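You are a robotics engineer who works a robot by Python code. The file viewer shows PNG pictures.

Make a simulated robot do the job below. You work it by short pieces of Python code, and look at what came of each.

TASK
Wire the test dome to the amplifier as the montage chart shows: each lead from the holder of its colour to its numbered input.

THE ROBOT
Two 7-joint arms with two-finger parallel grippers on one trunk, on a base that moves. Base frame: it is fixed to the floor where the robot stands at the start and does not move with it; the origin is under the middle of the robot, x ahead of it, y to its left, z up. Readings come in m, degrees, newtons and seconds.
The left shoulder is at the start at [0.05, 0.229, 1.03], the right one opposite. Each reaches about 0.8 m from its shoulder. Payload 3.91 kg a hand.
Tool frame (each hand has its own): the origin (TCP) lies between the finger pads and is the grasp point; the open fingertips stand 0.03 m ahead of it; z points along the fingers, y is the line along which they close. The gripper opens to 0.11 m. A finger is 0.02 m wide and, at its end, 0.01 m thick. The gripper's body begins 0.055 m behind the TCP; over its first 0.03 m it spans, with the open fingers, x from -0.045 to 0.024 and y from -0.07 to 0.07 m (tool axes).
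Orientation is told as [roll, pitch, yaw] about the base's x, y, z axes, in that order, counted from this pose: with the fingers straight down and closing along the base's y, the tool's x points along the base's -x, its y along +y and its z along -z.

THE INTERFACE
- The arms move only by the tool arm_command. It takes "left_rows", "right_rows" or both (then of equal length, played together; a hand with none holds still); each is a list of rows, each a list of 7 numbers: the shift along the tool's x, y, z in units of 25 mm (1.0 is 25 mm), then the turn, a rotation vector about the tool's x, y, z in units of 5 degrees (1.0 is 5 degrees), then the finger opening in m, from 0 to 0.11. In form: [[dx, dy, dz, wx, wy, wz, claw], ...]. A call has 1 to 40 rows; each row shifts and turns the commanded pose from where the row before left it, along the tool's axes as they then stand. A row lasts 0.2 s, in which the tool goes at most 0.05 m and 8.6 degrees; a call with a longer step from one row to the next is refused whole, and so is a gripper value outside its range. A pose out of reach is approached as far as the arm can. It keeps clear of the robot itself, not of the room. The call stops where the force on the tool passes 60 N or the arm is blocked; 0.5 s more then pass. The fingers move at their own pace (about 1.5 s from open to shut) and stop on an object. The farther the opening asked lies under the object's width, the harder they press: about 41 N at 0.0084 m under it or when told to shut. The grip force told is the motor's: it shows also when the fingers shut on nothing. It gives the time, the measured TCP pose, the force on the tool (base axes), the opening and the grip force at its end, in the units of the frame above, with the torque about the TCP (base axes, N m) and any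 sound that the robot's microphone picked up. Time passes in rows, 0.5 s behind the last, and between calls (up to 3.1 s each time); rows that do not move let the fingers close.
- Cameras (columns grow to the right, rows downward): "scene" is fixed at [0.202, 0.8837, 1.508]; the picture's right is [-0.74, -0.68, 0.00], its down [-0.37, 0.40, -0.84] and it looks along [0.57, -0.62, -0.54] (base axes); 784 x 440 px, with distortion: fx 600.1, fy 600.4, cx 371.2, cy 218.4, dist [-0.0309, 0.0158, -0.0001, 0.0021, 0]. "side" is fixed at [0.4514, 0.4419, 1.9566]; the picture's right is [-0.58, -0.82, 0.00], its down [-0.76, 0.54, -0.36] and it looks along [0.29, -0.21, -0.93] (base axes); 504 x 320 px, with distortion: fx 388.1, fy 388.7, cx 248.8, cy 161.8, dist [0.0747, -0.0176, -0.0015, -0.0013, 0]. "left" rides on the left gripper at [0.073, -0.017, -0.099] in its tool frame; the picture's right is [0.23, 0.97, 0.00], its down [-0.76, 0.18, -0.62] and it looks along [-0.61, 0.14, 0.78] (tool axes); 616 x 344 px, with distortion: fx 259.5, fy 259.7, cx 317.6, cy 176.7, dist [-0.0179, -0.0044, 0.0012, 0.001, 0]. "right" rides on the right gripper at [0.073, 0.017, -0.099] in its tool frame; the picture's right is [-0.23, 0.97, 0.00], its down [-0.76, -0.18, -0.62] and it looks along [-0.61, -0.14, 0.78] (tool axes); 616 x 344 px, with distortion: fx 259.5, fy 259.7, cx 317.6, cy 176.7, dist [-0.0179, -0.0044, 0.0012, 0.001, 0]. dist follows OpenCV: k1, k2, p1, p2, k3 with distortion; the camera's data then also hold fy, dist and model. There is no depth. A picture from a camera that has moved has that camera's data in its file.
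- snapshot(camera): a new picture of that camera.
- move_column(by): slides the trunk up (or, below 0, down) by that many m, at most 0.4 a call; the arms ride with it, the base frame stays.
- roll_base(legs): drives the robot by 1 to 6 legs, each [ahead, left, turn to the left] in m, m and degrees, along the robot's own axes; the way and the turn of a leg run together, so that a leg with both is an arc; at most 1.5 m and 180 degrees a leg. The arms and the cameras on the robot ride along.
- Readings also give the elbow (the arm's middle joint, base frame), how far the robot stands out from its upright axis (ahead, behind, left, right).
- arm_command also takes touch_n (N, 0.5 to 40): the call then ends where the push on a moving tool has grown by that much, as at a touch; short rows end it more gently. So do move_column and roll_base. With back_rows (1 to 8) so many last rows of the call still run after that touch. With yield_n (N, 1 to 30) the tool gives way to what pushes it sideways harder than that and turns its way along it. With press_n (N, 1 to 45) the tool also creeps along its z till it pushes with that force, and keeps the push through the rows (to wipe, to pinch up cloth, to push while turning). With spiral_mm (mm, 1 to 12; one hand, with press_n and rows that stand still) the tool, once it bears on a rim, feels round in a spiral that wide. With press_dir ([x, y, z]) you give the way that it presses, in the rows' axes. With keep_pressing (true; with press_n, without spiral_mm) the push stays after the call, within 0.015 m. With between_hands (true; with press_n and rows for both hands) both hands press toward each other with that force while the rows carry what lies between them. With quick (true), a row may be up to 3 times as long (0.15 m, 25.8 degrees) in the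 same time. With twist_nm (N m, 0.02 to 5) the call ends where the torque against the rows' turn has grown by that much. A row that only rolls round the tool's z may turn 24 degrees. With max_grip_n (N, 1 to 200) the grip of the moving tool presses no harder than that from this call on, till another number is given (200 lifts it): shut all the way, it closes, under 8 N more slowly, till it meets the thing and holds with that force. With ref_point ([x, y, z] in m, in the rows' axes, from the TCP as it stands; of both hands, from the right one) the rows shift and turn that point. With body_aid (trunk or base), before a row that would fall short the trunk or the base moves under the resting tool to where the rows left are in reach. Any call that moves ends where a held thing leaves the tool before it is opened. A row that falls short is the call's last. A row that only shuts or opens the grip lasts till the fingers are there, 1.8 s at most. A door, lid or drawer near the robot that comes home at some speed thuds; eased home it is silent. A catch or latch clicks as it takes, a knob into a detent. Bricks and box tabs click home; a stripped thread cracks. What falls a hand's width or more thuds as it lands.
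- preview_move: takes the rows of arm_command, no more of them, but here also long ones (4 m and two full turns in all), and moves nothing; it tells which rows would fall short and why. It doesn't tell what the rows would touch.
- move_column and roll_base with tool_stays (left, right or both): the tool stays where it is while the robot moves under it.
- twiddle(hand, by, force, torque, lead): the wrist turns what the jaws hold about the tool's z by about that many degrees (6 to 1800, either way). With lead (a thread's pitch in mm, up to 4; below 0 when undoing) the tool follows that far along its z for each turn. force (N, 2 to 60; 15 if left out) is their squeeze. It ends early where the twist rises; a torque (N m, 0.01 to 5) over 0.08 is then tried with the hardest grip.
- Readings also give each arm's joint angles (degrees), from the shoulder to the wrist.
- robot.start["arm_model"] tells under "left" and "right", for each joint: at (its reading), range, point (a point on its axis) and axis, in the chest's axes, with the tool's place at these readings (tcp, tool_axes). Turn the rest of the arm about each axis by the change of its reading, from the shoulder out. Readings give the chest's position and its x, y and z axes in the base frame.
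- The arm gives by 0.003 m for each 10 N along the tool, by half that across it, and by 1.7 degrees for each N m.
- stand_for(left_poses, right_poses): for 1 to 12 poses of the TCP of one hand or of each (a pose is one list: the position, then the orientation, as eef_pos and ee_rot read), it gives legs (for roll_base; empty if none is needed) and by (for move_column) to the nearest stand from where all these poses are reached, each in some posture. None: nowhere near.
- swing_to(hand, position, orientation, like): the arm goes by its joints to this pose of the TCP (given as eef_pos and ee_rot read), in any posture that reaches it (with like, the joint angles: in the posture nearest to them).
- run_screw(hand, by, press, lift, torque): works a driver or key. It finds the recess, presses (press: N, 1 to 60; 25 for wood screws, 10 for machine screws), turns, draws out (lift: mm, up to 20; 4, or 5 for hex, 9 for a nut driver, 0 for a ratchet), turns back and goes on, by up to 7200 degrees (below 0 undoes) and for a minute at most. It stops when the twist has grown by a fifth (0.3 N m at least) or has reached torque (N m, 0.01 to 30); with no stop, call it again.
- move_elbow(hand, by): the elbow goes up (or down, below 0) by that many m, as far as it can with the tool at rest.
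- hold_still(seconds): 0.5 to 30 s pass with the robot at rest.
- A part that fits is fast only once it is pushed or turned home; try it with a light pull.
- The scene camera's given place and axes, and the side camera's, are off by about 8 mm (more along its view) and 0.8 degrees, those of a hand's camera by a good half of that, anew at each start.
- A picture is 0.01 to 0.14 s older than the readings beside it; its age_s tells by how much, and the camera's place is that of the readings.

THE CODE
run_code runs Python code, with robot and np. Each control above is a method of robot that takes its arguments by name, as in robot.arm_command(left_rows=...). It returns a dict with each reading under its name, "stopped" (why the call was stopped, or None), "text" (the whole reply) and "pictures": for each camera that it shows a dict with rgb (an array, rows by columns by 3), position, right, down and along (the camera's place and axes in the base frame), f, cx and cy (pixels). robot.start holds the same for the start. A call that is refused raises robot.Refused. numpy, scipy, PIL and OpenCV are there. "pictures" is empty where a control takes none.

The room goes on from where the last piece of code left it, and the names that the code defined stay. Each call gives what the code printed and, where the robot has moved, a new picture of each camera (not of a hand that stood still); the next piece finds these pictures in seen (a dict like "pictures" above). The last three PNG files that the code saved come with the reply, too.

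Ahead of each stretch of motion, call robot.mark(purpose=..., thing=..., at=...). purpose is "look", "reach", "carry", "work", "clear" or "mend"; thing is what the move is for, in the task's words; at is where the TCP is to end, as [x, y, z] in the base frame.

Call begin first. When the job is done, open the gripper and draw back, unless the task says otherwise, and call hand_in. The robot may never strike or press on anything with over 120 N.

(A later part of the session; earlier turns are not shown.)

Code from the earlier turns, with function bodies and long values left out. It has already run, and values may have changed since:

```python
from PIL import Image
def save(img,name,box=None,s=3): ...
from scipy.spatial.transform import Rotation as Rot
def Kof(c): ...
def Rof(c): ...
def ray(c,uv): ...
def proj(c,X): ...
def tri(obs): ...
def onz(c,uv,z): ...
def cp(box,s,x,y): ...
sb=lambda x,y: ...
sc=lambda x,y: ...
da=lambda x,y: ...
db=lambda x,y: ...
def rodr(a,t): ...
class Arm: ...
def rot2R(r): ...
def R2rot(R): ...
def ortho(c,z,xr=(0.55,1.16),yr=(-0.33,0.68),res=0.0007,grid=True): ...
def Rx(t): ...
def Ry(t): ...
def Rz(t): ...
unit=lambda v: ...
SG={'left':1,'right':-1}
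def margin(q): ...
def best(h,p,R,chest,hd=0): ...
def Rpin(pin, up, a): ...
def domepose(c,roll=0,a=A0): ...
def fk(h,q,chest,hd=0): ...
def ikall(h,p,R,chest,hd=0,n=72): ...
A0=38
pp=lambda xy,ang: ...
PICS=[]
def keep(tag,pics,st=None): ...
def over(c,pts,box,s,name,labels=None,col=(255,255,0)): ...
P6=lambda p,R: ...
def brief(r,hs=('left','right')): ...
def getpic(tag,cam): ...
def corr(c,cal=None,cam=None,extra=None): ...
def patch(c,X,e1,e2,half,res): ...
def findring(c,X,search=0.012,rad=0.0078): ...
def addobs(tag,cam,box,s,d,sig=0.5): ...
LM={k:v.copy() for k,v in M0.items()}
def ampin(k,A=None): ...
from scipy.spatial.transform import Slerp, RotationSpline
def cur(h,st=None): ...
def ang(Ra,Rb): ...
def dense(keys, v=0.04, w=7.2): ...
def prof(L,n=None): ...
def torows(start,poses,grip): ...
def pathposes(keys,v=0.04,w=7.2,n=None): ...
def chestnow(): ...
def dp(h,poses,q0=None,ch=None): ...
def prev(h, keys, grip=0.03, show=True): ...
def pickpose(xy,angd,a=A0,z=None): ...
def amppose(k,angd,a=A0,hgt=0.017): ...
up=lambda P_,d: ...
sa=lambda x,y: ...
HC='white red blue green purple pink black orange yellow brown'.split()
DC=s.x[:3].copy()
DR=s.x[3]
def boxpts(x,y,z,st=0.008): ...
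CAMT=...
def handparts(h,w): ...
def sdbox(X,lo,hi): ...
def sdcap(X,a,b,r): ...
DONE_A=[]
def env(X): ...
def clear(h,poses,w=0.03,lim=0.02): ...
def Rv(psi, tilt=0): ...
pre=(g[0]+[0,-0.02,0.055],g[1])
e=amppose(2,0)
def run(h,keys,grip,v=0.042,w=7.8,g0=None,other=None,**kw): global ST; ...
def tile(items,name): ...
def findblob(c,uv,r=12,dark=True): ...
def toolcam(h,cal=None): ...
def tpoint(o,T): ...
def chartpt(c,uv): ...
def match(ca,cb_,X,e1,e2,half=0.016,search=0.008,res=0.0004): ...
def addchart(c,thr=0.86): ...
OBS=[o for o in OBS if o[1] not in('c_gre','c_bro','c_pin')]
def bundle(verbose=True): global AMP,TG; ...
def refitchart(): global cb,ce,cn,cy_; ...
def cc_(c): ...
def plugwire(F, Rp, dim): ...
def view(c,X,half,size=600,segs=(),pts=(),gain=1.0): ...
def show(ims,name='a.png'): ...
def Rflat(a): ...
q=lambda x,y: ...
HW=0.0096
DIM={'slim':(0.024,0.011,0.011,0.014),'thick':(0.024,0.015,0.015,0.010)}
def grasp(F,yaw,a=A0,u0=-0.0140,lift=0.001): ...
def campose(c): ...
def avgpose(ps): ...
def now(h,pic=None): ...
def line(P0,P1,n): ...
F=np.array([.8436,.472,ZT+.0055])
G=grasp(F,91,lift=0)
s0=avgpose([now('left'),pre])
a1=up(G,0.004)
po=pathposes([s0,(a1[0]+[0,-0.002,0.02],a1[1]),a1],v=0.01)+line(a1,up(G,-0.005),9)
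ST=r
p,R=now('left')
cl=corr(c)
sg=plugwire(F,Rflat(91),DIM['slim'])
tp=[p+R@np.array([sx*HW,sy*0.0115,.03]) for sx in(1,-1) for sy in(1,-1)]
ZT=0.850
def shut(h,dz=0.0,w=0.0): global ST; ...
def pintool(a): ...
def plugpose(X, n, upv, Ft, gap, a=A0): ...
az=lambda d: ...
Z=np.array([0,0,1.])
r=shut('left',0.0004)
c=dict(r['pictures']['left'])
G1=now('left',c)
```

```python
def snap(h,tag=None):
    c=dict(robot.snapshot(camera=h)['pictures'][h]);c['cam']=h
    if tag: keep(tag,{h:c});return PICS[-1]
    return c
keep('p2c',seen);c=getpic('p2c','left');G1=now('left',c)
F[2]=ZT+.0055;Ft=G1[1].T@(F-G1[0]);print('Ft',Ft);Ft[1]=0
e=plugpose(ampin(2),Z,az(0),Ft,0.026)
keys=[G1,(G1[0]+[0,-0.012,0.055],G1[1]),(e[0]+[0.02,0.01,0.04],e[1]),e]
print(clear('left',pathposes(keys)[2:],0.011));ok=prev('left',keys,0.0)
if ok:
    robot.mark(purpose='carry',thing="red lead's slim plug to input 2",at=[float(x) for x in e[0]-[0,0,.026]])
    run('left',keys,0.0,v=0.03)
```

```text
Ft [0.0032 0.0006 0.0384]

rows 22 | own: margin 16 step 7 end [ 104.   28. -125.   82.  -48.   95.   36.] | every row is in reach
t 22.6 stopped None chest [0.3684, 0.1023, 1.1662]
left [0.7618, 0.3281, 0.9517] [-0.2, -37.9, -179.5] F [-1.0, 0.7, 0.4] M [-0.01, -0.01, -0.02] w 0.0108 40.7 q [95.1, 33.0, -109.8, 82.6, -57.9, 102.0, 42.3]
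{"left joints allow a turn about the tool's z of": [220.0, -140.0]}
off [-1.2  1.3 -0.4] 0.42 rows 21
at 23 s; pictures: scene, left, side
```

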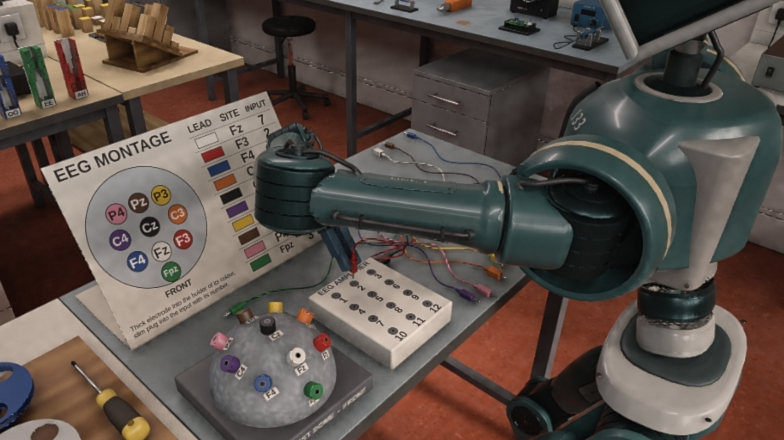

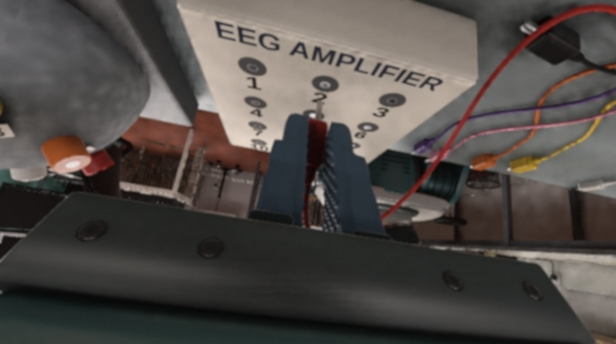

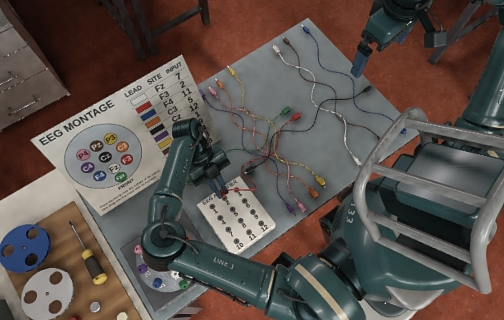

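```python
keep('i1',seen);c=getpic('i1','left');cl=corr(c);p,R=now('left',c)
for k in (1,2,3,4,6):
    uv,s_,o=findring(cl,ampin(k),0.005);print(k,round(float(s_),2),o)
def heldframe(R,a=A0):
    pn,upv=pintool(a);return R@np.stack([pn,np.cross(upv,pn),upv],1)
Fw=p+R@Ft;sg=plugwire(Fw,heldframe(R),DIM['slim']);cs=corr(getpic('i1','scene'));cd=corr(getpic('i1','side'))
print(Fw,ampin(2))
show([view(cl,Fw,.035,700,sg,[ampin(k) for k in(1,2,3)]),view(cl,Fw,.035,700,gain=1.3)])
show([view(cs,Fw,.045,700,sg,[ampin(k) for k in(1,2,3)]),view(cs,Fw,.045,700,gain=1.3)],'b.png')
show([view(corr(getpic('p2c','left')),F,.025,500,gain=1.3),view(cl,Fw,.025,500,gain=1.3),view(cd,Fw,.08,500,gain=1.3)],'c.png')
```

```text
1 0.98 [ 0.0002 -0.0002]
2 0.9 [0.0002 0.    ]
3 0.99 [0.0002 0.0004]
4 0.96 [ 0.0004 -0.0002]
6 0.82 [0.0002 0.0004]
[0.7412 0.3279 0.919 ] [0.7419 0.3268 0.8939]
at 23 s; pictures: a.png, b.png, c.png
```

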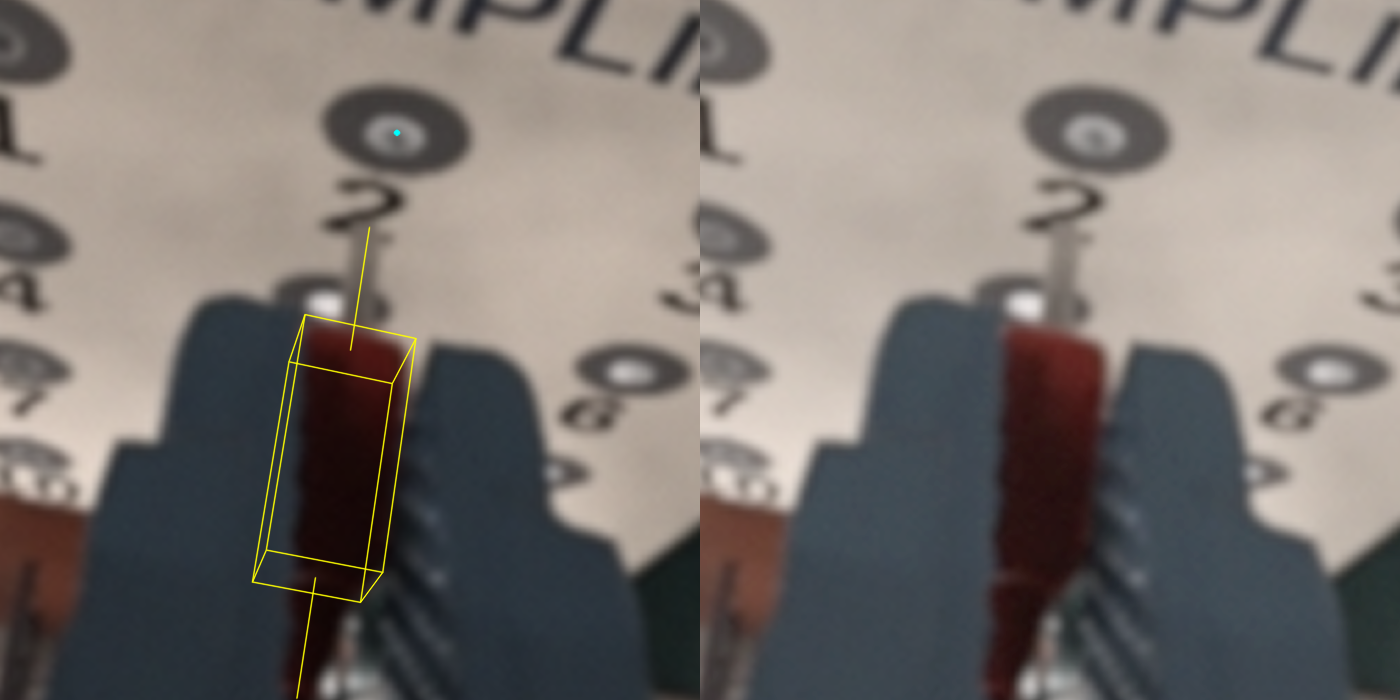

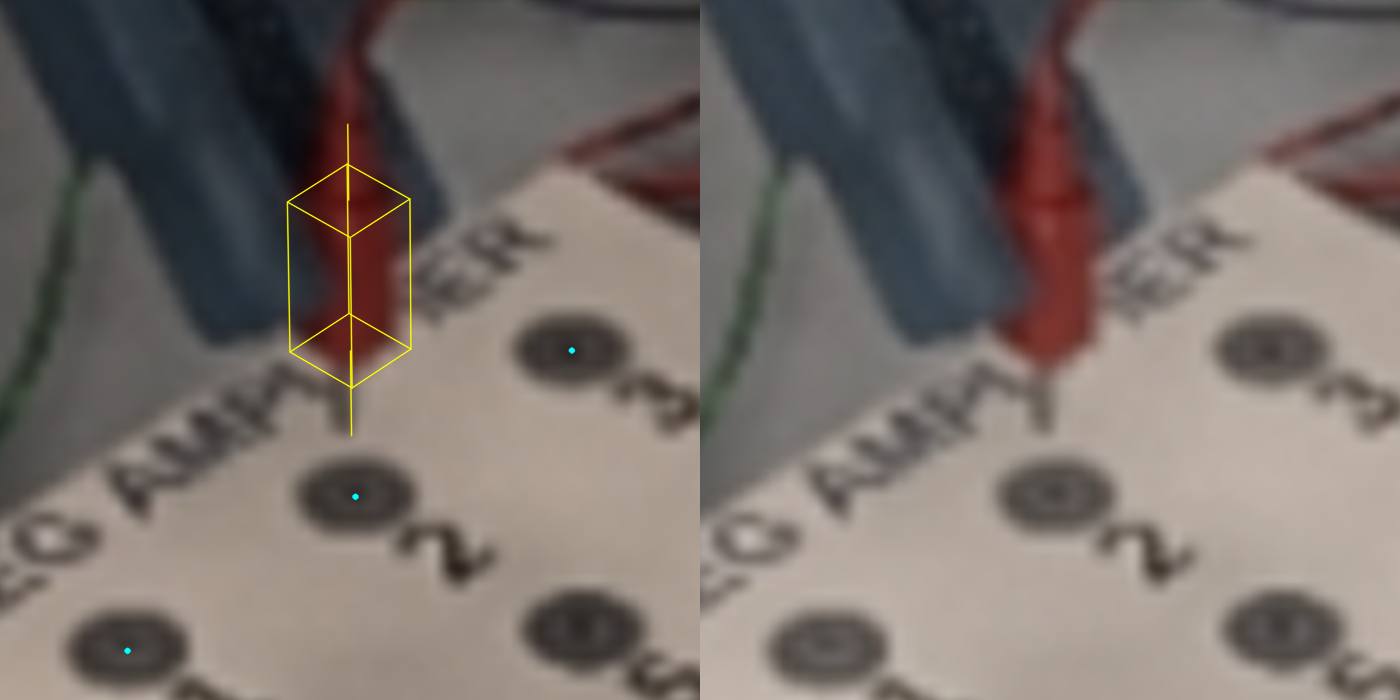

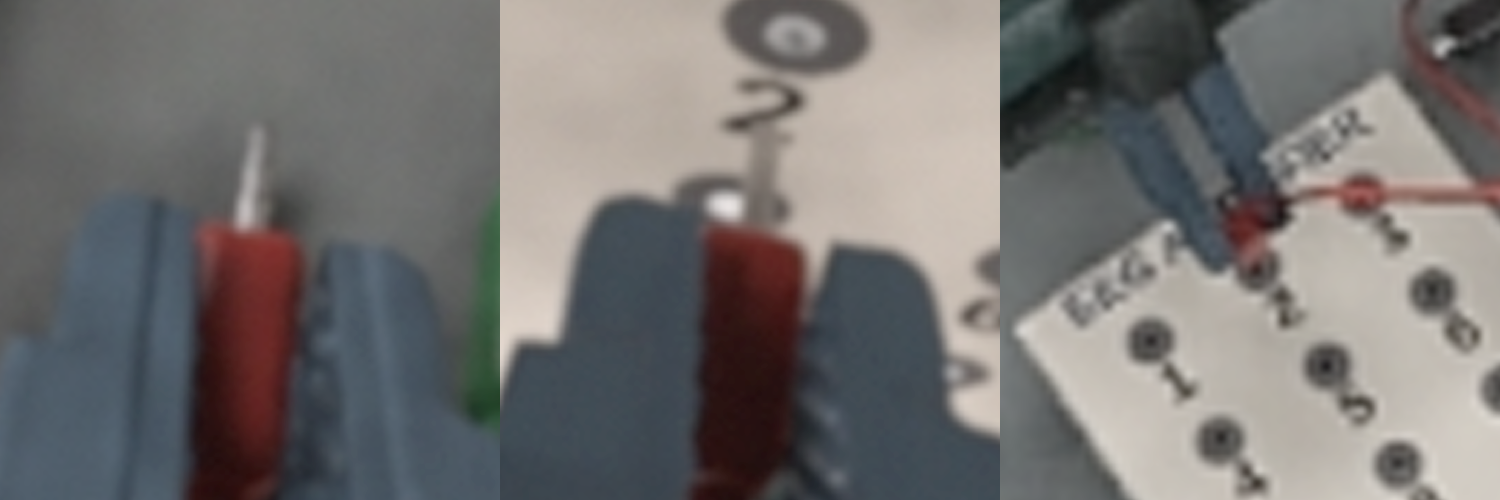

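```python
def unv(v,x,y):
    M=v[1];return (np.array([x,y],float)-M[:,2])/M[0,0]
v1=view(cl,Fw,.035,700);v2=view(cs,Fw,.045,700)
tip,err=tri([(cl,unv(v1,367,228)),(cs,unv(v2,342,435))]);print(tip,err,'model',Fw-[0,0,.014])
for k in (1,2,3,4): OBS.append((c,'in%d'%k,findring(cl,ampin(k),0.005)[0],0.4))
hole=ampin(2)+[0.0002,0,0]
d=hole-tip;print(d)
s0=(p,R);Re=e[1]
# keep the tip where it should be while squaring the tool
Tt=R.T@(tip-p)
def tippose(X,Rr): return X-Rr@Tt,Rr
po=line(s0,tippose(hole+[0,0,.003],Re),3)+line(tippose(hole+[0,0,.003],Re),tippose(hole-[0,0,.018],Re),11)
robot.mark(purpose='work',thing="red lead's slim plug into input 2",at=[float(x) for x in tippose(hole-[0,0,.014],Re)[0]])
r=robot.arm_command(left_rows=torows(s0,po,0.0),touch_n=8);ST=r;brief(r,['left'])
p,R=now('left',snap('left'));print('tip-hole',(p+R@Tt-hole)*1e3)
```

```text
[0.742  0.3285 0.9054] [np.float64(0.0003709243738302358), np.float64(0.00037092437382997296)] model [0.7412 0.3279 0.905 ]
[ 0.0002 -0.0018 -0.0115]
t 25.5 stopped stopped in row 12 (left hand): the force on the tool changed by as much as was asked; the commanded pose now lies on the row's line, as far along as the tool got chest [0.3681, 0.1024, 1.1661]
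left [0.7618, 0.3255, 0.9307] [-0.2, -38.8, 179.6] F [-2.5, 1.5, -0.3] M [-0.02, 0.09, -0.01] w 0.0108 40.8 q [92.6, 31.5, -110.4, 80.6, -59.1, 101.2, 40.6]
{"left joints allow a turn about the tool's z of": [220.0, -140.0], 'stopped in row 12 (left hand)': "the force on the tool changed by as much as was asked; the commanded pose now lies on the row's line, as far along as the tool got"}
tip-hole [-0.4913 -0.5349 -8.6797]
at 26 s; pictures: scene, left, side
```

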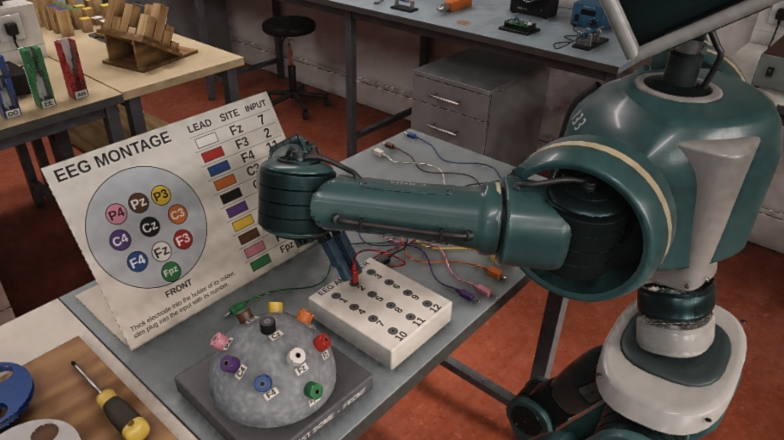

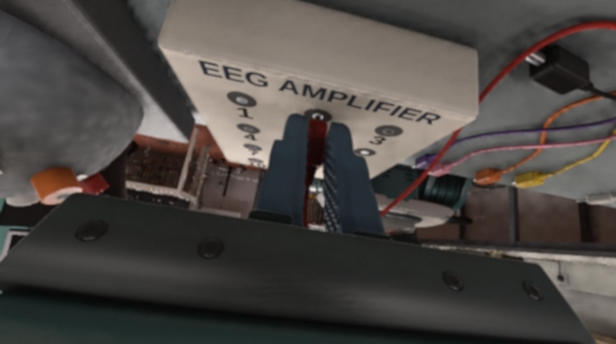

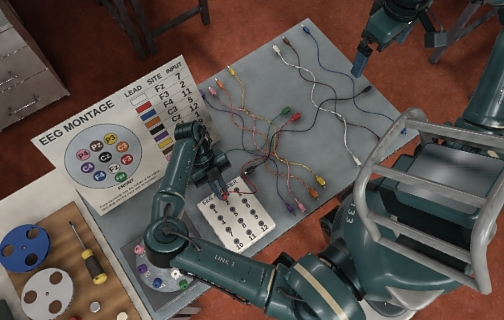

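```python
pn=[float(x) for x in pintool(A0)[0]]
r=robot.arm_command(left_rows=[[0,0,0,0,0,0,0.0]]*8,press_n=18,press_dir=pn);ST=r;brief(r,['left'])
c=snap('left');p,R=now('left',c);print('tip-hole',(p+R@Tt-hole)*1e3)
cs=corr(snap('scene'))
show([view(corr(c),hole,.03,650,gain=1.4),view(cs,hole+[0,0,.01],.04,650,gain=1.3)])
```

```text
t 27.4 stopped None chest [0.3682, 0.1018, 1.1674]
left [0.7609, 0.3262, 0.927] [0.0, -38.8, 179.7] F [-6.1, 5.0, 15.9] M [0.12, 0.53, -0.1] w 0.0108 41.0 q [91.9, 31.4, -110.4, 80.0, -59.4, 100.9, 40.3]
{'left_mean force': [-5.66, 3.43, 14.26], 'right_mean force': [-0.06, 0.05, 0.01], "left joints allow a turn about the tool's z of": [210.0, -140.0], 'heard': 'snap'}
tip-hole [ -1.7301  -0.7255 -12.6152]
at 27 s; pictures: scene, left, side, a.png
```

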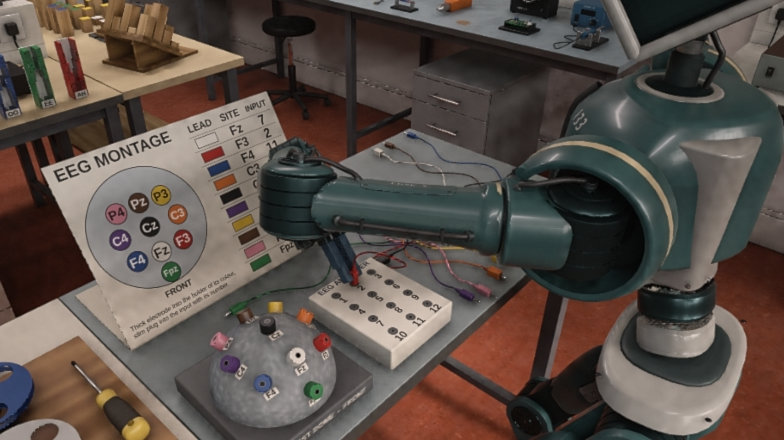

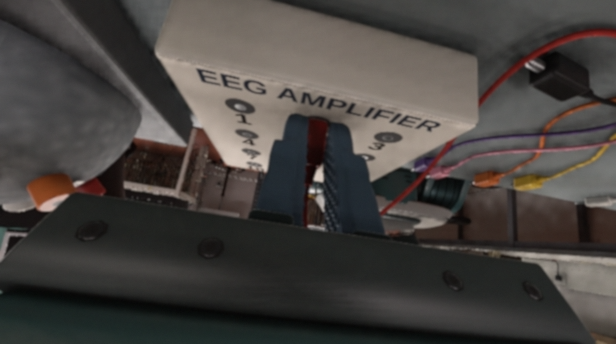

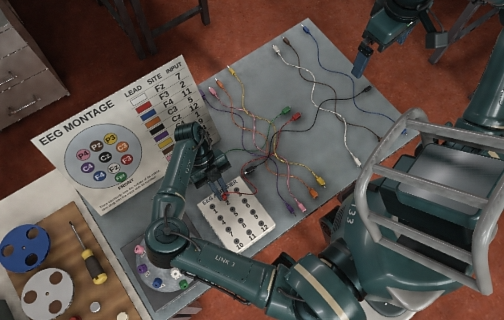

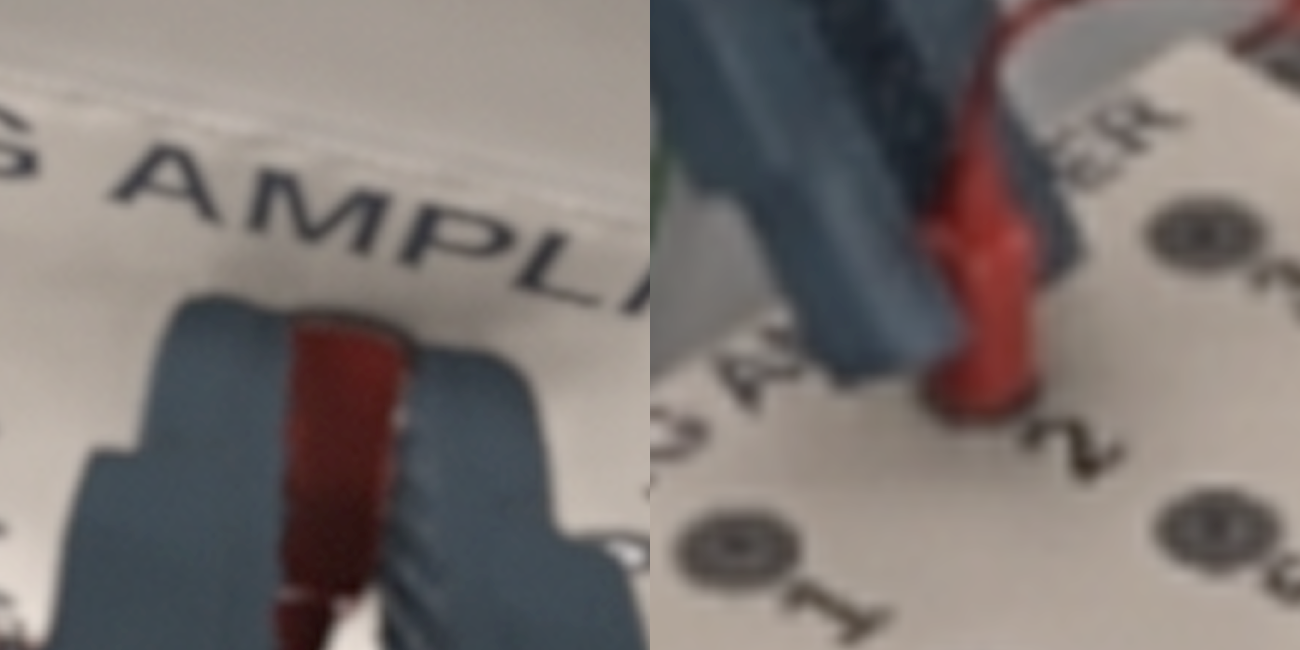

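```python
r=robot.hold_still(seconds=0.5);ST=r;brief(r,['left'])
DONE_A.append(2)
for t in [('s2','right'),('s1','right'),('s2','left')]:
    pass
Fq=LM['redR']+[0,-0.012,0];Fq[2]=ZT+.0075;sg=plugwire(Fq,Rflat(-90),DIM['thick'])
Fg=LM['greenR']+[0,-0.012,0];Fg[2]=ZT+.0075;sg+=plugwire(Fg,Rflat(-90),DIM['thick'])
cR=corr(snap('right'))
show([view(cR,Fq+[.018,.01,0],.05,650,sg),view(corr(snap('side')),Fq+[.018,.01,0],.05,650,sg)])
Image.fromarray(ortho(cR,ZT+.002,(0.68,1.15),(-0.3,0.5),0.0006)).save('b.png')
```

```text
t 27.9 stopped None chest [0.3682, 0.1018, 1.1674]
left [0.7609, 0.3262, 0.927] [0.0, -38.8, 179.7] F [-7.8, 3.7, 15.2] M [0.14, 0.52, -0.1] w 0.0108 41.3 q [92.0, 31.5, -110.4, 80.1, -59.4, 100.8, 40.4]
{'left_mean force': [-6.2, 4.16, 16.18], 'right_mean force': [-0.33, 0.04, 0.25]}
at 28 s; pictures: scene, side, a.png, b.png
```

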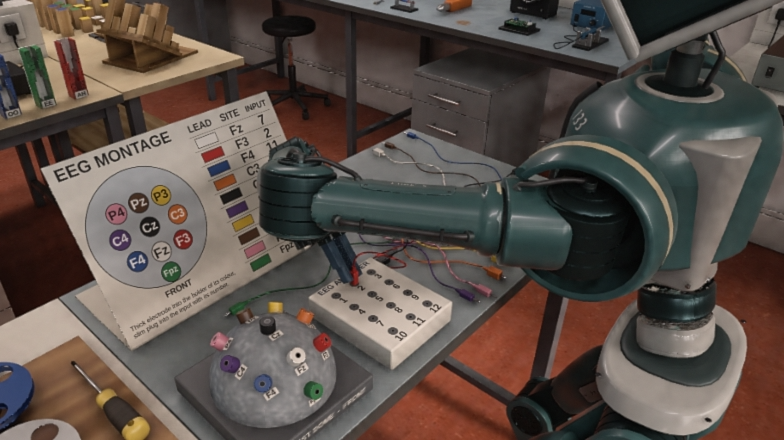

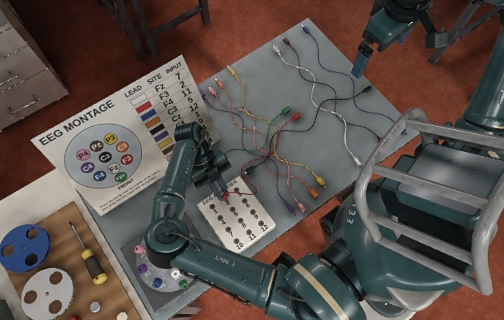

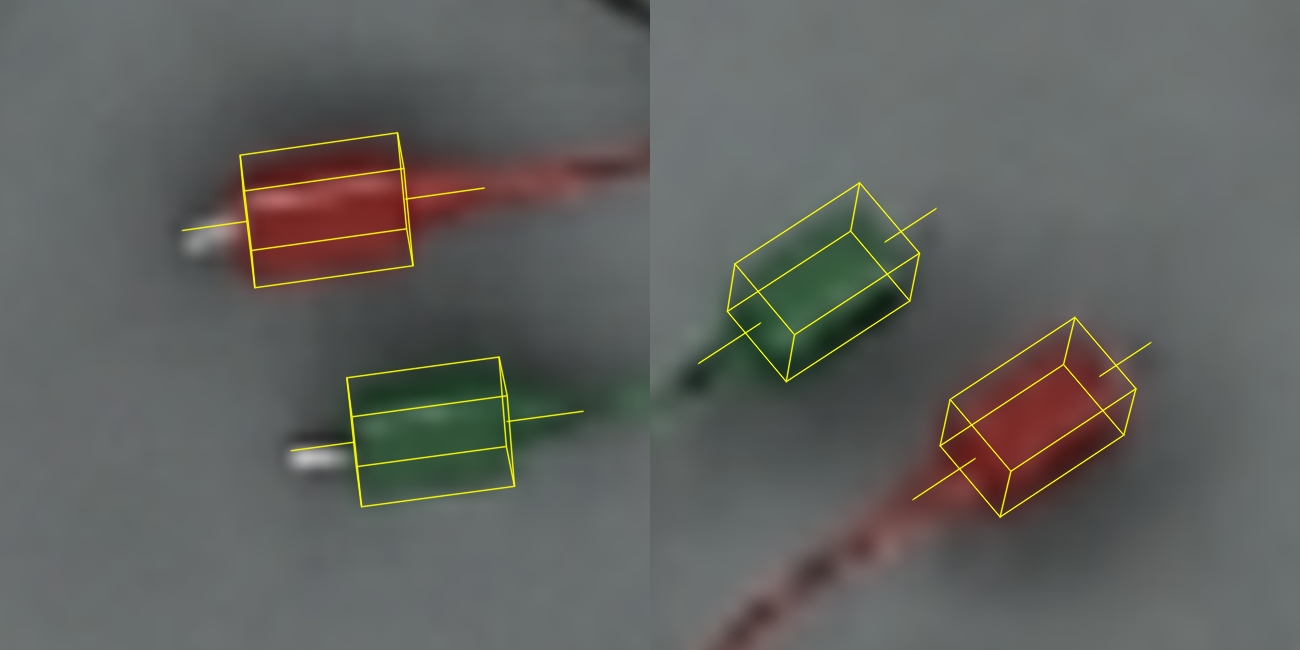

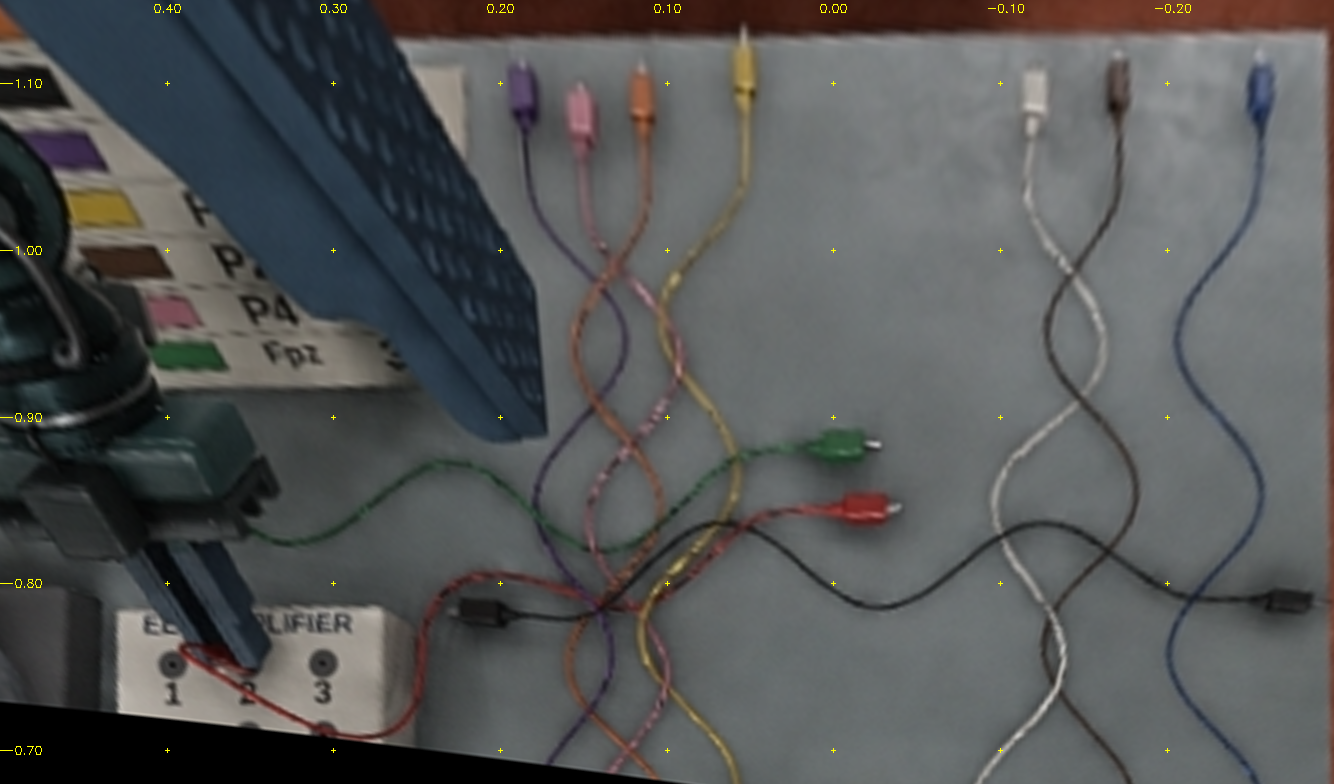

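```python
def relief(h,k=0.9):
    p,R=cur(h);Fo=np.array(ST.get(h+'_mean force',ST[h+'_contact_force']));Fo=(Fo+np.array(ST[h+'_contact_force']))/2
    d=k*(R.T@Fo)*[0.00015,0.00015,0.0003];w=k*1.7*(R.T@np.array(ST[h+'_moment']))
    return [float(x) for x in np.r_[d/0.025,w/5,0.0]]
def release(h,w=0.024,thing=''):
    global ST
    robot.mark(purpose='clear',thing=thing,at=[float(x) for x in cur(h)[0]-0.05*cur(h)[1][:,2]])
    r=robot.arm_command(**{h+'_rows':[relief(h),[0,0,0,0,0,0,w]]});ST=r;brief(r,[h])
def pregrasp(G,d=0.05):
    pin=G[1][:,2]*[1,1,0];return G[0]+[0,0,d]-0.35*d*unit(pin),G[1]
back=lambda P_,d,dz=0:(P_[0]-d*P_[1][:,2]+[0,0,dz],P_[1])
DN={c:unit(LM['h_'+c]-DC) for c in HC}
F=np.array([.8428,-.0315,ZT+.0075]);G=grasp(F,-89);pre=pregrasp(G)
s0=cur('left');keys=[s0,back(s0,0.045,0.02),(np.array([.81,.17,1.02]),Rv(300,15)),pre]
Ft0=np.array([0.0047,0,0.0367])
def domekeys(c,Ft,roll=0,gap=0.024,a=A0):
    n=DN[c];upv=rodr(n,np.radians(roll))@(Z if c!='black' else np.array([-1.,0,0]));return plugpose(LM['h_'+c],n,upv,Ft,gap,a)
print(clear('left',pathposes(keys+[G]),0.028,0.03));ok=prev('left',keys+[G])
e=domekeys('red',Ft0)
k2=keys+[G,up(G,0.08),(np.array([.84,.2,1.05]),Rv(320,10)),(np.array([.78,.42,1.08]),Rv(10,0)),(e[0]+0.04*DN['red']+[0,0,0.02],e[1]),e];ok2=prev('left',k2);print(clear('left',pathposes(k2),0.028,0.03))
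if ok and ok2:
    release('left',0.024,"red lead's slim plug")
    robot.mark(purpose='reach',thing="red lead's electrode",at=[float(x) for x in G[0]])
    keys[0]=now('left',snap('left'));run('left',keys,([0,.3,.6,1],[.024,.024,.028,.028]))
```

```text
tip-table 1@22 tip-aplug 6@0 fing-table 15@22 tip-amp 20@0 body-table 25@22 fing-aplug 26@0
rows 23 | own: margin 16 step 11 end [ 67.  11. -89.  75. -74.  39. -49.] | every row is in reach
rows 48 | own: none at 44 | left hand would fall short: row 38 (row 38: joint 4 at its end (1 is at the shoulder); short by 0.027 m and 7.0 degrees; the last pose is in reach with the trunk moved by -0.05 m; with body_aid the robot looks for a place from which the rows are in reach)
tip-aplug 6@0 tip-table 19@20 tip-amp 21@0 fing-aplug 27@0 tip-hold 29@47
at 28 s; pictures: scene, side
```

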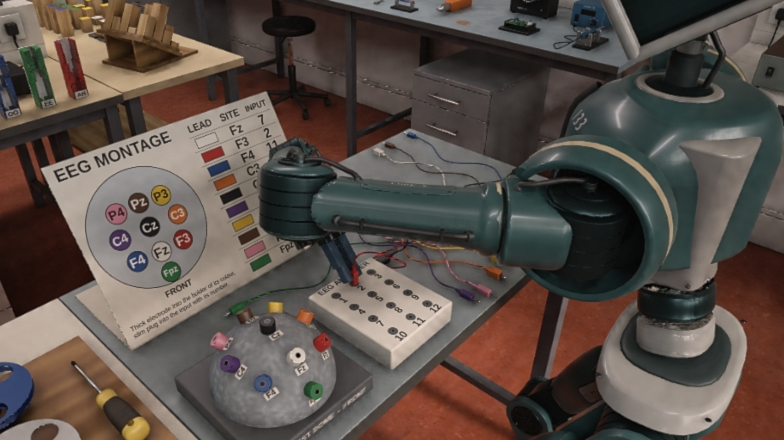

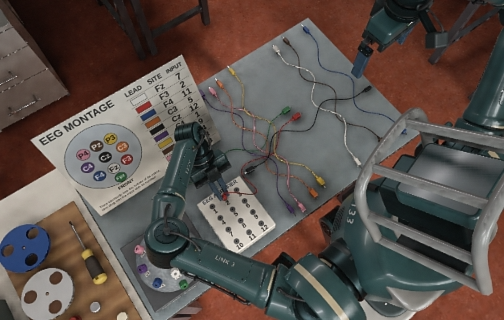

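```python
def u0of(a,mar=0.0022): return -(2*HW*np.sin(np.radians(a))+mar)
def Ftof(a,kind,mar=0.0022,lift=0.001):
    pn,upv=pintool(a);return np.array([-HW,0,.03])-u0of(a,mar)*pn+(DIM[kind][2]/2-lift)*upv
def bestp(h,P_,branch=1):
    chest,hd=chestnow();q,E=ikall(h,*P_,chest,hd)
    if len(q)==0: return -1,None
    El=(E-chest)@Rz(np.radians(hd));ok=(E[:,2]>1.0)&((El[:,1]*SG[h]>0.2)|(El[:,0]>0.25))&(q[:,1]<85)&(q[:,5]*branch>-10)&(q[:,2]*-1>-20)
    if not ok.any(): return -1,None
    q=q[ok];m=margin(q);i=m.argmax();return m[i],q[i]
for c in HC:
    out=[]
    for a in (38,50,62):
        s=[]
        for roll in (-60,-30,0,30,60):
            ms=[bestp('left',domekeys(c,Ftof(a,'thick'),roll,gap,a)) for gap in(0,0.04)]
            s.append('%3d'%min(m[0] for m in ms)+('/%4d'%ms[0][1][6] if ms[0][1] is not None else '/    '))
        out.append('a%d '%a+' '.join(s))
    print('%-7s'%c,' | '.join(out))
```

```text
white   a38  -1/      -1/   8  -1/      -1/      -1/     | a50  -1/      -1/  17  -1/  25  -1/      -1/     | a62  -1/  22   1/  21   0/  23  -1/  32  -1/    
red     a38   2/  70   1/  77  -1/  82  -1/      -1/     | a50   8/  67  10/  74   6/  80  -1/      -1/     | a62   6/  65  11/  70  11/  75  -1/      -1/    
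blue    a38  -1/      -1/      -1/      -1/      -1/ -10 | a50  -1/      -1/      -1/      -1/ -22  -1/ -18 | a62  -1/      -1/      -1/ -28  -1/ -24  -1/ -23
green   a38  -1/      -1/      -1/      -1/      -1/     | a50  -1/      -1/      -1/      -1/      -1/     | a62  -1/      -1/      -1/      -1/      -1/    
purple  a38  -1/      -1/       9/ -84  11/ -65   2/ -54 | a50  -1/      -1/       9/ -78   9/ -61  -1/ -54 | a62  -1/      -1/       8/ -71   6/ -56  -1/ -55
pink    a38  15/ 156   9/-159  22/-129  15/-103   4/ -86 | a50   9/ 162  13/-156  25/-122  17/ -96   5/ -81 | a62  -1/      -1/      27/-116  17/ -89   6/ -77
black   a38  -1/      -1/      -1/      -1/       3/ -76 | a50  -1/      -1/      -1/      -1/      -1/     | a62  -1/      -1/      -1/      -1/      -1/    
orange  a38  10/  82  17/ 105  17/ 132   2/ 151  -1/     | a50   8/  75  17/  99  20/ 123   3/ 140  -1/     | a62   5/  71  17/  92  24/ 114  -1/      -1/    
yellow  a38   8/  98  19/ 134   4/ 167  19/-152  16/-113 | a50   7/  96  22/ 129   6/ 164  15/-154  10/-114 | a62   7/  92  27/ 125  10/ 158  10/-159   3/-138
brown   a38  15/ 123  11/ 160  11/-159  20/-123  13/ -93 | a50  19/ 121  11/ 160  13/-157  22/-119  13/ -86 | a62  24/ 119  11/ 160  13/-158  17/-121  11/ -81
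at 28 s; pictures: none, as the robot has not moved
```

```python
def bestp(h,P_,ch=None,branch=1):
    chest,hd=ch or chestnow();q,E=ikall(h,*P_,chest,hd,48)
    if len(q)==0: return -1,None
    El=(E-chest)@Rz(np.radians(hd));ok=(E[:,2]>1.0)&((El[:,1]*SG[h]>0.2)|(El[:,0]>0.25))&(q[:,1]<85)&(q[:,5]*branch>-10)&(q[:,2]<20)
    if not ok.any(): return -1,None
    q=q[ok];m=np.minimum(margin(q),np.where(True,(q[:,3]-8)*0.8,0));i=m.argmax();return m[i],q[i]
def domem(c,ch,As=(38,55)):
    return max(min(bestp('left',domekeys(c,Ftof(a,'thick'),roll,gap,a),ch)[0] for gap in(0,0.035)) for a in As for roll in((-30,0,30) if c!='black' else (0,90,180,270)))
def pickm(h,xy,yaw,ch,As=(38,55)): return max(max(bestp(h,grasp(xy,yaw,a,u0of(a)),ch,b)[0] for b in (1,-1)) for a in As)
DL=['white','red','blue','green','purple','black']
print('stand'.ljust(24),DL,'| L: greR yelN blaL greL | R: oraF yelF bluF a1 a7')
for x,y,hd in [(.368,.102,5),(.33,.10,5),(.33,.05,5),(.36,.03,5),(.30,.10,5),(.30,.05,0),(.34,.08,15),(.36,.03,15),(.27,.1,5)]:
    for z in (1.2,1.28):
        ch=(np.array([x,y,z]),hd)
        print(str((x,y,z,hd)).ljust(24),' '.join('%3d'%domem(c,ch) for c in DL),'|',' '.join('%3d'%pickm('left',*t,ch) for t in [((.88,-.018),-90),((.615,.058),180),((.78,.223),90)]),'%3d'%pickm('left',(.873,.485),90,ch,(38,)),'|',' '.join('%3d'%pickm('right',*t,ch,(38,)) for t in [((1.1,.115),0),((1.117,.053),0),((1.104,-.256),0)]),' '.join('%3d'%max(bestp('right',amppose(k,g),ch,b)[0] for g in(240,270) for b in(1,-1)) for k in(1,7)))
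```

```text
stand                    ['white', 'red', 'blue', 'green', 'purple', 'black'] | L: greR yelN blaL greL | R: oraF yelF bluF a1 a7
(0.368, 0.102, 1.2, 5)     2  12  -1  -1  13  16 |  29  24  19  19 |  26  34  43  20  19
(0.368, 0.102, 1.28, 5)   11  17  13  -1  28  28 |  21  22  19  24 |   9  17  29  18  19
(0.33, 0.1, 1.2, 5)        9  17   9  -1  25  25 |  22  22  20  21 |  10  16  30  18  19
(0.33, 0.1, 1.28, 5)      23  22  28   2  43  32 |  -1  19  18  24 |  -1  -1   4  16  19
(0.33, 0.05, 1.2, 5)       9  17   9  -1  26  21 |  30  29  23  25 |  -1  -1  34   8  10
(0.33, 0.05, 1.28, 5)     18  26  25  -1  42  27 |  18  27  24  25 |  -1  -1  16   5   9
(0.36, 0.03, 1.2, 5)      -1   7   2  -1  18  16 |  38  33  21  22 |  -1  17  45   5   6
(0.36, 0.03, 1.28, 5)     16  16  23  -1  37  26 |  30  32  24  29 |  -1  -1  32   2   5
(0.3, 0.1, 1.2, 5)        15  23  14  -1  34  24 |   0  20  18  24 |  -1  -1  13  17  19
(0.3, 0.1, 1.28, 5)       30  25  32   6  48  34 |  -1  16  16  -1 |  -1  -1  -1  14  18
(0.3, 0.05, 1.2, 0)        4  12   7  -1  24  18 |  29  33  21  25 |  -1  -1  -1  -1   3
(0.3, 0.05, 1.28, 0)      18  28  24  -1  36  28 |  12  31  26  19 |  -1  -1  -1  -1   1
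(0.34, 0.08, 1.2, 15)     26  25  25   1  42  25 |   4  14  13  25 |  34  37  46  28  27
(0.34, 0.08, 1.28, 15)    38  27  44  36  48  32 |  -1  11  12  -1 |  15  21  33  26  26
(0.36, 0.03, 1.2, 15)     22  26  24  -1  41  19 |  21  24  21  25 |  29  37  54  18  17
(0.36, 0.03, 1.28, 15)    33  30  36  12  45  26 |   8  22  20  18 |   7  20  43  16  16
(0.27, 0.1, 1.2, 5)       21  28  23   4  39  26 |  -1  17  16   6 |  -1  -1  -1  15  19
(0.27, 0.1, 1.28, 5)      36  32  37  10  51  33 |  -1  11  12  -1 |  -1  -1  -1  13  17
at 28 s; pictures: none, as the robot has not moved
```

```python
print('stand'.ljust(24),DL,'| L: greR yelN blaL greL trail a3 | R: oraF yelF bluF blaR purN whiN a1 a7 a12')
for x,y,hd in [(.35,.03,15),(.35,.0,18),(.37,.02,20),(.34,.03,12),(.36,-.02,22),(.37,.04,17)]:
    for z in (1.22,1.26):
        ch=(np.array([x,y,z]),hd)
        print(str((x,y,z,hd)).ljust(24),' '.join('%3d'%domem(c,ch,(38,55,70)) for c in DL),'|',' '.join('%3d'%pickm('left',*t,ch) for t in [((.88,-.018),-90),((.615,.058),180),((.78,.223),90)]),'%3d'%pickm('left',(.873,.485),90,ch,(38,)),'%3d'%pickm('left',(.9,.05),-35,ch),'%3d'%bestp('left',amppose(3,0),ch)[0],'|',' '.join('%3d'%pickm('right',*t,ch,(38,)) for t in [((1.1,.115),0),((1.117,.053),0),((1.104,-.256),0),((.786,-.283),-90),((.6,.184),180),((.6,-.07),180)]),' '.join('%3d'%max(bestp('right',amppose(k,g),ch,b)[0] for g in(240,270) for b in(1,-1)) for k in(1,7,12)))
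```

```text
stand                    ['white', 'red', 'blue', 'green', 'purple', 'black'] | L: greR yelN blaL greL trail a3 | R: oraF yelF bluF blaR purN whiN a1 a7 a12
(0.35, 0.03, 1.22, 15)    26  32  29  24  43  21 |  16  22  20  28  36  17 |  23  30  49  13  25  35  18  17  30
(0.35, 0.03, 1.26, 15)    30  41  39  33  45  25 |   8  21  20  18  35  19 |   9  21  43  15  22  36  17  16  30
(0.35, 0.0, 1.22, 18)     27  37  44  32  51  20 |  13  23  20  20  37  17 |  20  29  53  13  23  36  16  15  28
(0.35, 0.0, 1.26, 18)     34  43  46  42  51  28 |   5  22  21  -1  35  18 |  -1  20  47  15  20  36  14  14  28
(0.37, 0.02, 1.22, 20)    29  40  38  29  46  20 |  13  20  17  27  34  18 |  35  42  58  11  30  33  22  20  32
(0.37, 0.02, 1.26, 20)    34  43  40  42  47  27 |   6  19  18  17  32  19 |  29  35  53  13  28  37  21  19  32
(0.34, 0.03, 1.22, 12)    21  33  25  20  43  21 |  19  25  22  29  39  18 |   4  19  44  14  20  32  13  14  28
(0.34, 0.03, 1.26, 12)    26  40  35  30  45  24 |  11  24  21  20  38  20 |  -1  -1  37  17  17  33  12  13  28
(0.36, -0.02, 1.22, 22)   28  39  50  36  46  31 |   9  22  19  13  35  14 |  27  35  58  12  25  36  17  15  28
(0.36, -0.02, 1.26, 22)   32  40  52  44  46  38 |   2  22  20  -1  33  16 |  16  28  53  14  22  38  16  15  28
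(0.37, 0.04, 1.22, 17)    25  35  28  24  41  23 |  16  20  18  26  35  19 |  34  41  55  11  30  33  22  20  32
(0.37, 0.04, 1.26, 17)    30  37  38  33  41  27 |  10  20  18  25  33  20 |  28  34  50  14  28  35  22  20  33
at 28 s; pictures: none, as the robot has not moved
```

```python
release('left',0.024,"red lead's slim plug")
s0=now('left',snap('left'))
keys=[s0,back(s0,0.045,0.02),(np.array([.815,.27,1.04]),Rv(335,-10))]
print(clear('left',pathposes(keys),0.028,0.03))
r=run('left',keys,([0,.5,1],[.024,.024,.028]))
if not r['stopped']:
    robot.mark(purpose='reach',thing="red lead's electrode",at=[0.843,0.0,0.877])
    r=robot.move_column(by=0.062);r=robot.roll_base(legs=[[-0.016,-0.07,11]]);ST=r;brief(r);print(chestnow())
```

```text
t 28.7 stopped None chest [0.3675, 0.1023, 1.1658]
left [0.7635, 0.3263, 0.9243] [-0.3, -39.1, 179.6] F [0.5, 0.7, 3.7] M [0.01, 0.04, -0.02] w 0.0233 0.1 q [91.7, 31.1, -110.5, 79.4, -59.4, 101.2, 40.0]
{"left joints allow a turn about the tool's z of": [210.0, -140.0]}
tip-aplug 6@0 tip-amp 17@0 fing-aplug 25@0
t 30.8 stopped None chest [0.3677, 0.1023, 1.1659]
left [0.8141, 0.2704, 1.04] [-0.2, -9.4, 155.0] F [-0.7, -0.1, 0.3] M [0.0, 0.0, 0.01] w 0.0276 0.1 q [105.6, 29.6, -100.4, 91.7, -71.9, 95.4, 30.6]
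{"left joints allow a turn about the tool's z of": [200.0, -160.0]}
off [-0.9  0.4  0. ] 0.63 rows 9
t 33.7 stopped None chest [0.3652, 0.0298, 1.2292]
left [0.7685, 0.2813, 1.1021] [-0.2, -9.6, 166.1] F [-0.1, -0.7, 0.4] M [0.01, 0.01, -0.01] w 0.0276 0.1 q [106.2, 29.5, -101.3, 91.6, -71.3, 94.9, 30.4]
right [0.7079, -0.0454, 1.409] [0.0, 0.0, 16.0] F [-0.2, -0.7, -0.4] M [0.0, 0.01, 0.0] w 0.11 0.0 q [151.3, 36.3, -99.1, 90.9, -37.9, 115.1, -117.1]
(array([0.3652, 0.0298, 1.2292]), np.float64(16.02803512230127))
at 34 s; pictures: scene, right, left, side
```

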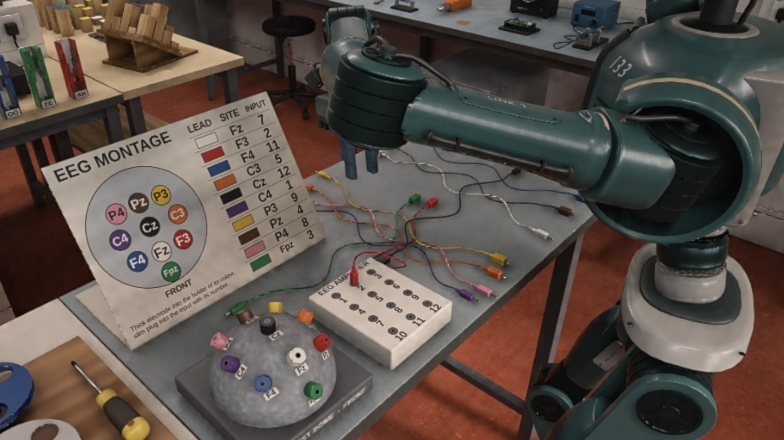

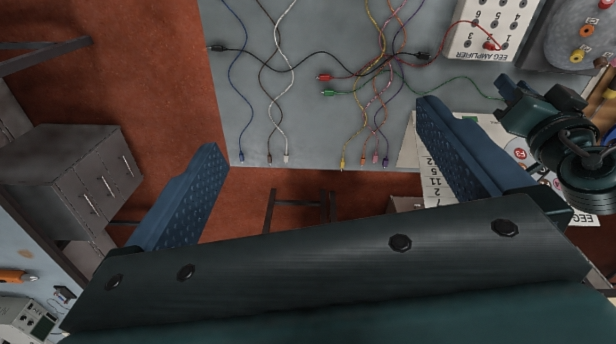

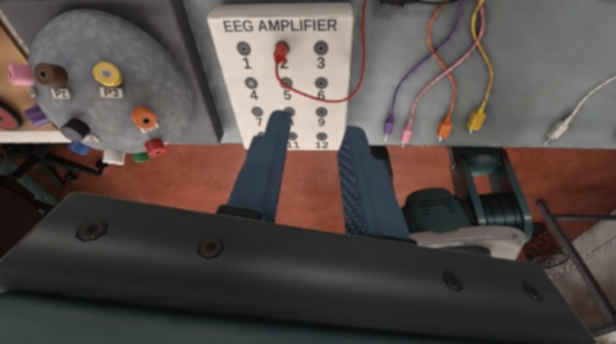

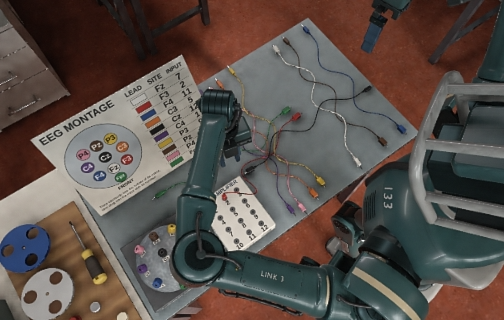

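```python
keep('s3',seen)
def addrings(c,thr=0.9,skip=()):
    cc=corr(c);out=[];H,W=c['rgb'].shape[:2]
    for k in range(1,13):
        if k in DONE_A or k in skip: continue
        X=ampin(k);uv=proj(cc,X)[0]
        if (X-cc['position'])@cc['along']<0.03 or not(8<uv[0]<W-8 and 8<uv[1]<H-8): continue
        u,s_,o=findring(cc,X,0.004)
        if s_>thr and np.abs(o).max()<0.0035: OBS.append((c,'in%d'%k,u,0.3));out.append((k,(o*1e3).round(1).tolist()))
    print(c['tag'],c['cam'],out)
addrings(getpic('s3','left'));addrings(getpic('s3','right'));addchart(getpic('s3','right'))
def hframe(n):
    e1=unit(np.cross(n,[0.3,0.2,1.0])) ;return e1,np.cross(n,e1)
def holdsegs(c,r=0.011,hh=0.014):
    X=LM['h_'+c];n=unit(X-DC);e1,e2=hframe(n);t=np.linspace(0,2*np.pi,25);C=[X+r*(np.cos(a)*e1+np.sin(a)*e2) for a in t]
    return list(zip(C[:-1],C[1:]))
def holders(c,names,size=350,half=0.02,name='a.png'):
    cc=cc_(c);vs=[view(cc,LM['h_'+k],half,size,holdsegs(k),[LM['h_'+k]],gain=1.3) for k in names];return vs
LM['h_brown']=DC+DR*np.array([np.sin(np.radians(36)),-0.01,np.cos(np.radians(36))])
VA=holders(getpic('s3','left'),['yellow','brown','orange','black']);show(VA)
VB=holders(getpic('s3','left'),['pink','red','white','purple']);show(VB,'b.png')
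VC=holders(getpic('i1','left'),['orange'])+holders(getpic('start','scene'),['brown','yellow','pink']);show(VC,'c.png')
```

```text
s3 left [(1, [-0.2, -0.2]), (3, [0.0, -0.2]), (4, [-0.2, -0.2]), (6, [-0.2, -0.2]), (7, [-0.2, -0.2]), (9, [-0.4, -0.2]), (12, [-0.4, -0.2])]
s3 right [(3, [0.6, -1.4]), (4, [0.2, -2.0]), (5, [0.4, -2.0]), (6, [0.6, -1.8])]
s3 right [('f3', 0.95, [-3.4, -1.8])]
at 34 s; pictures: a.png, b.png, c.png
```

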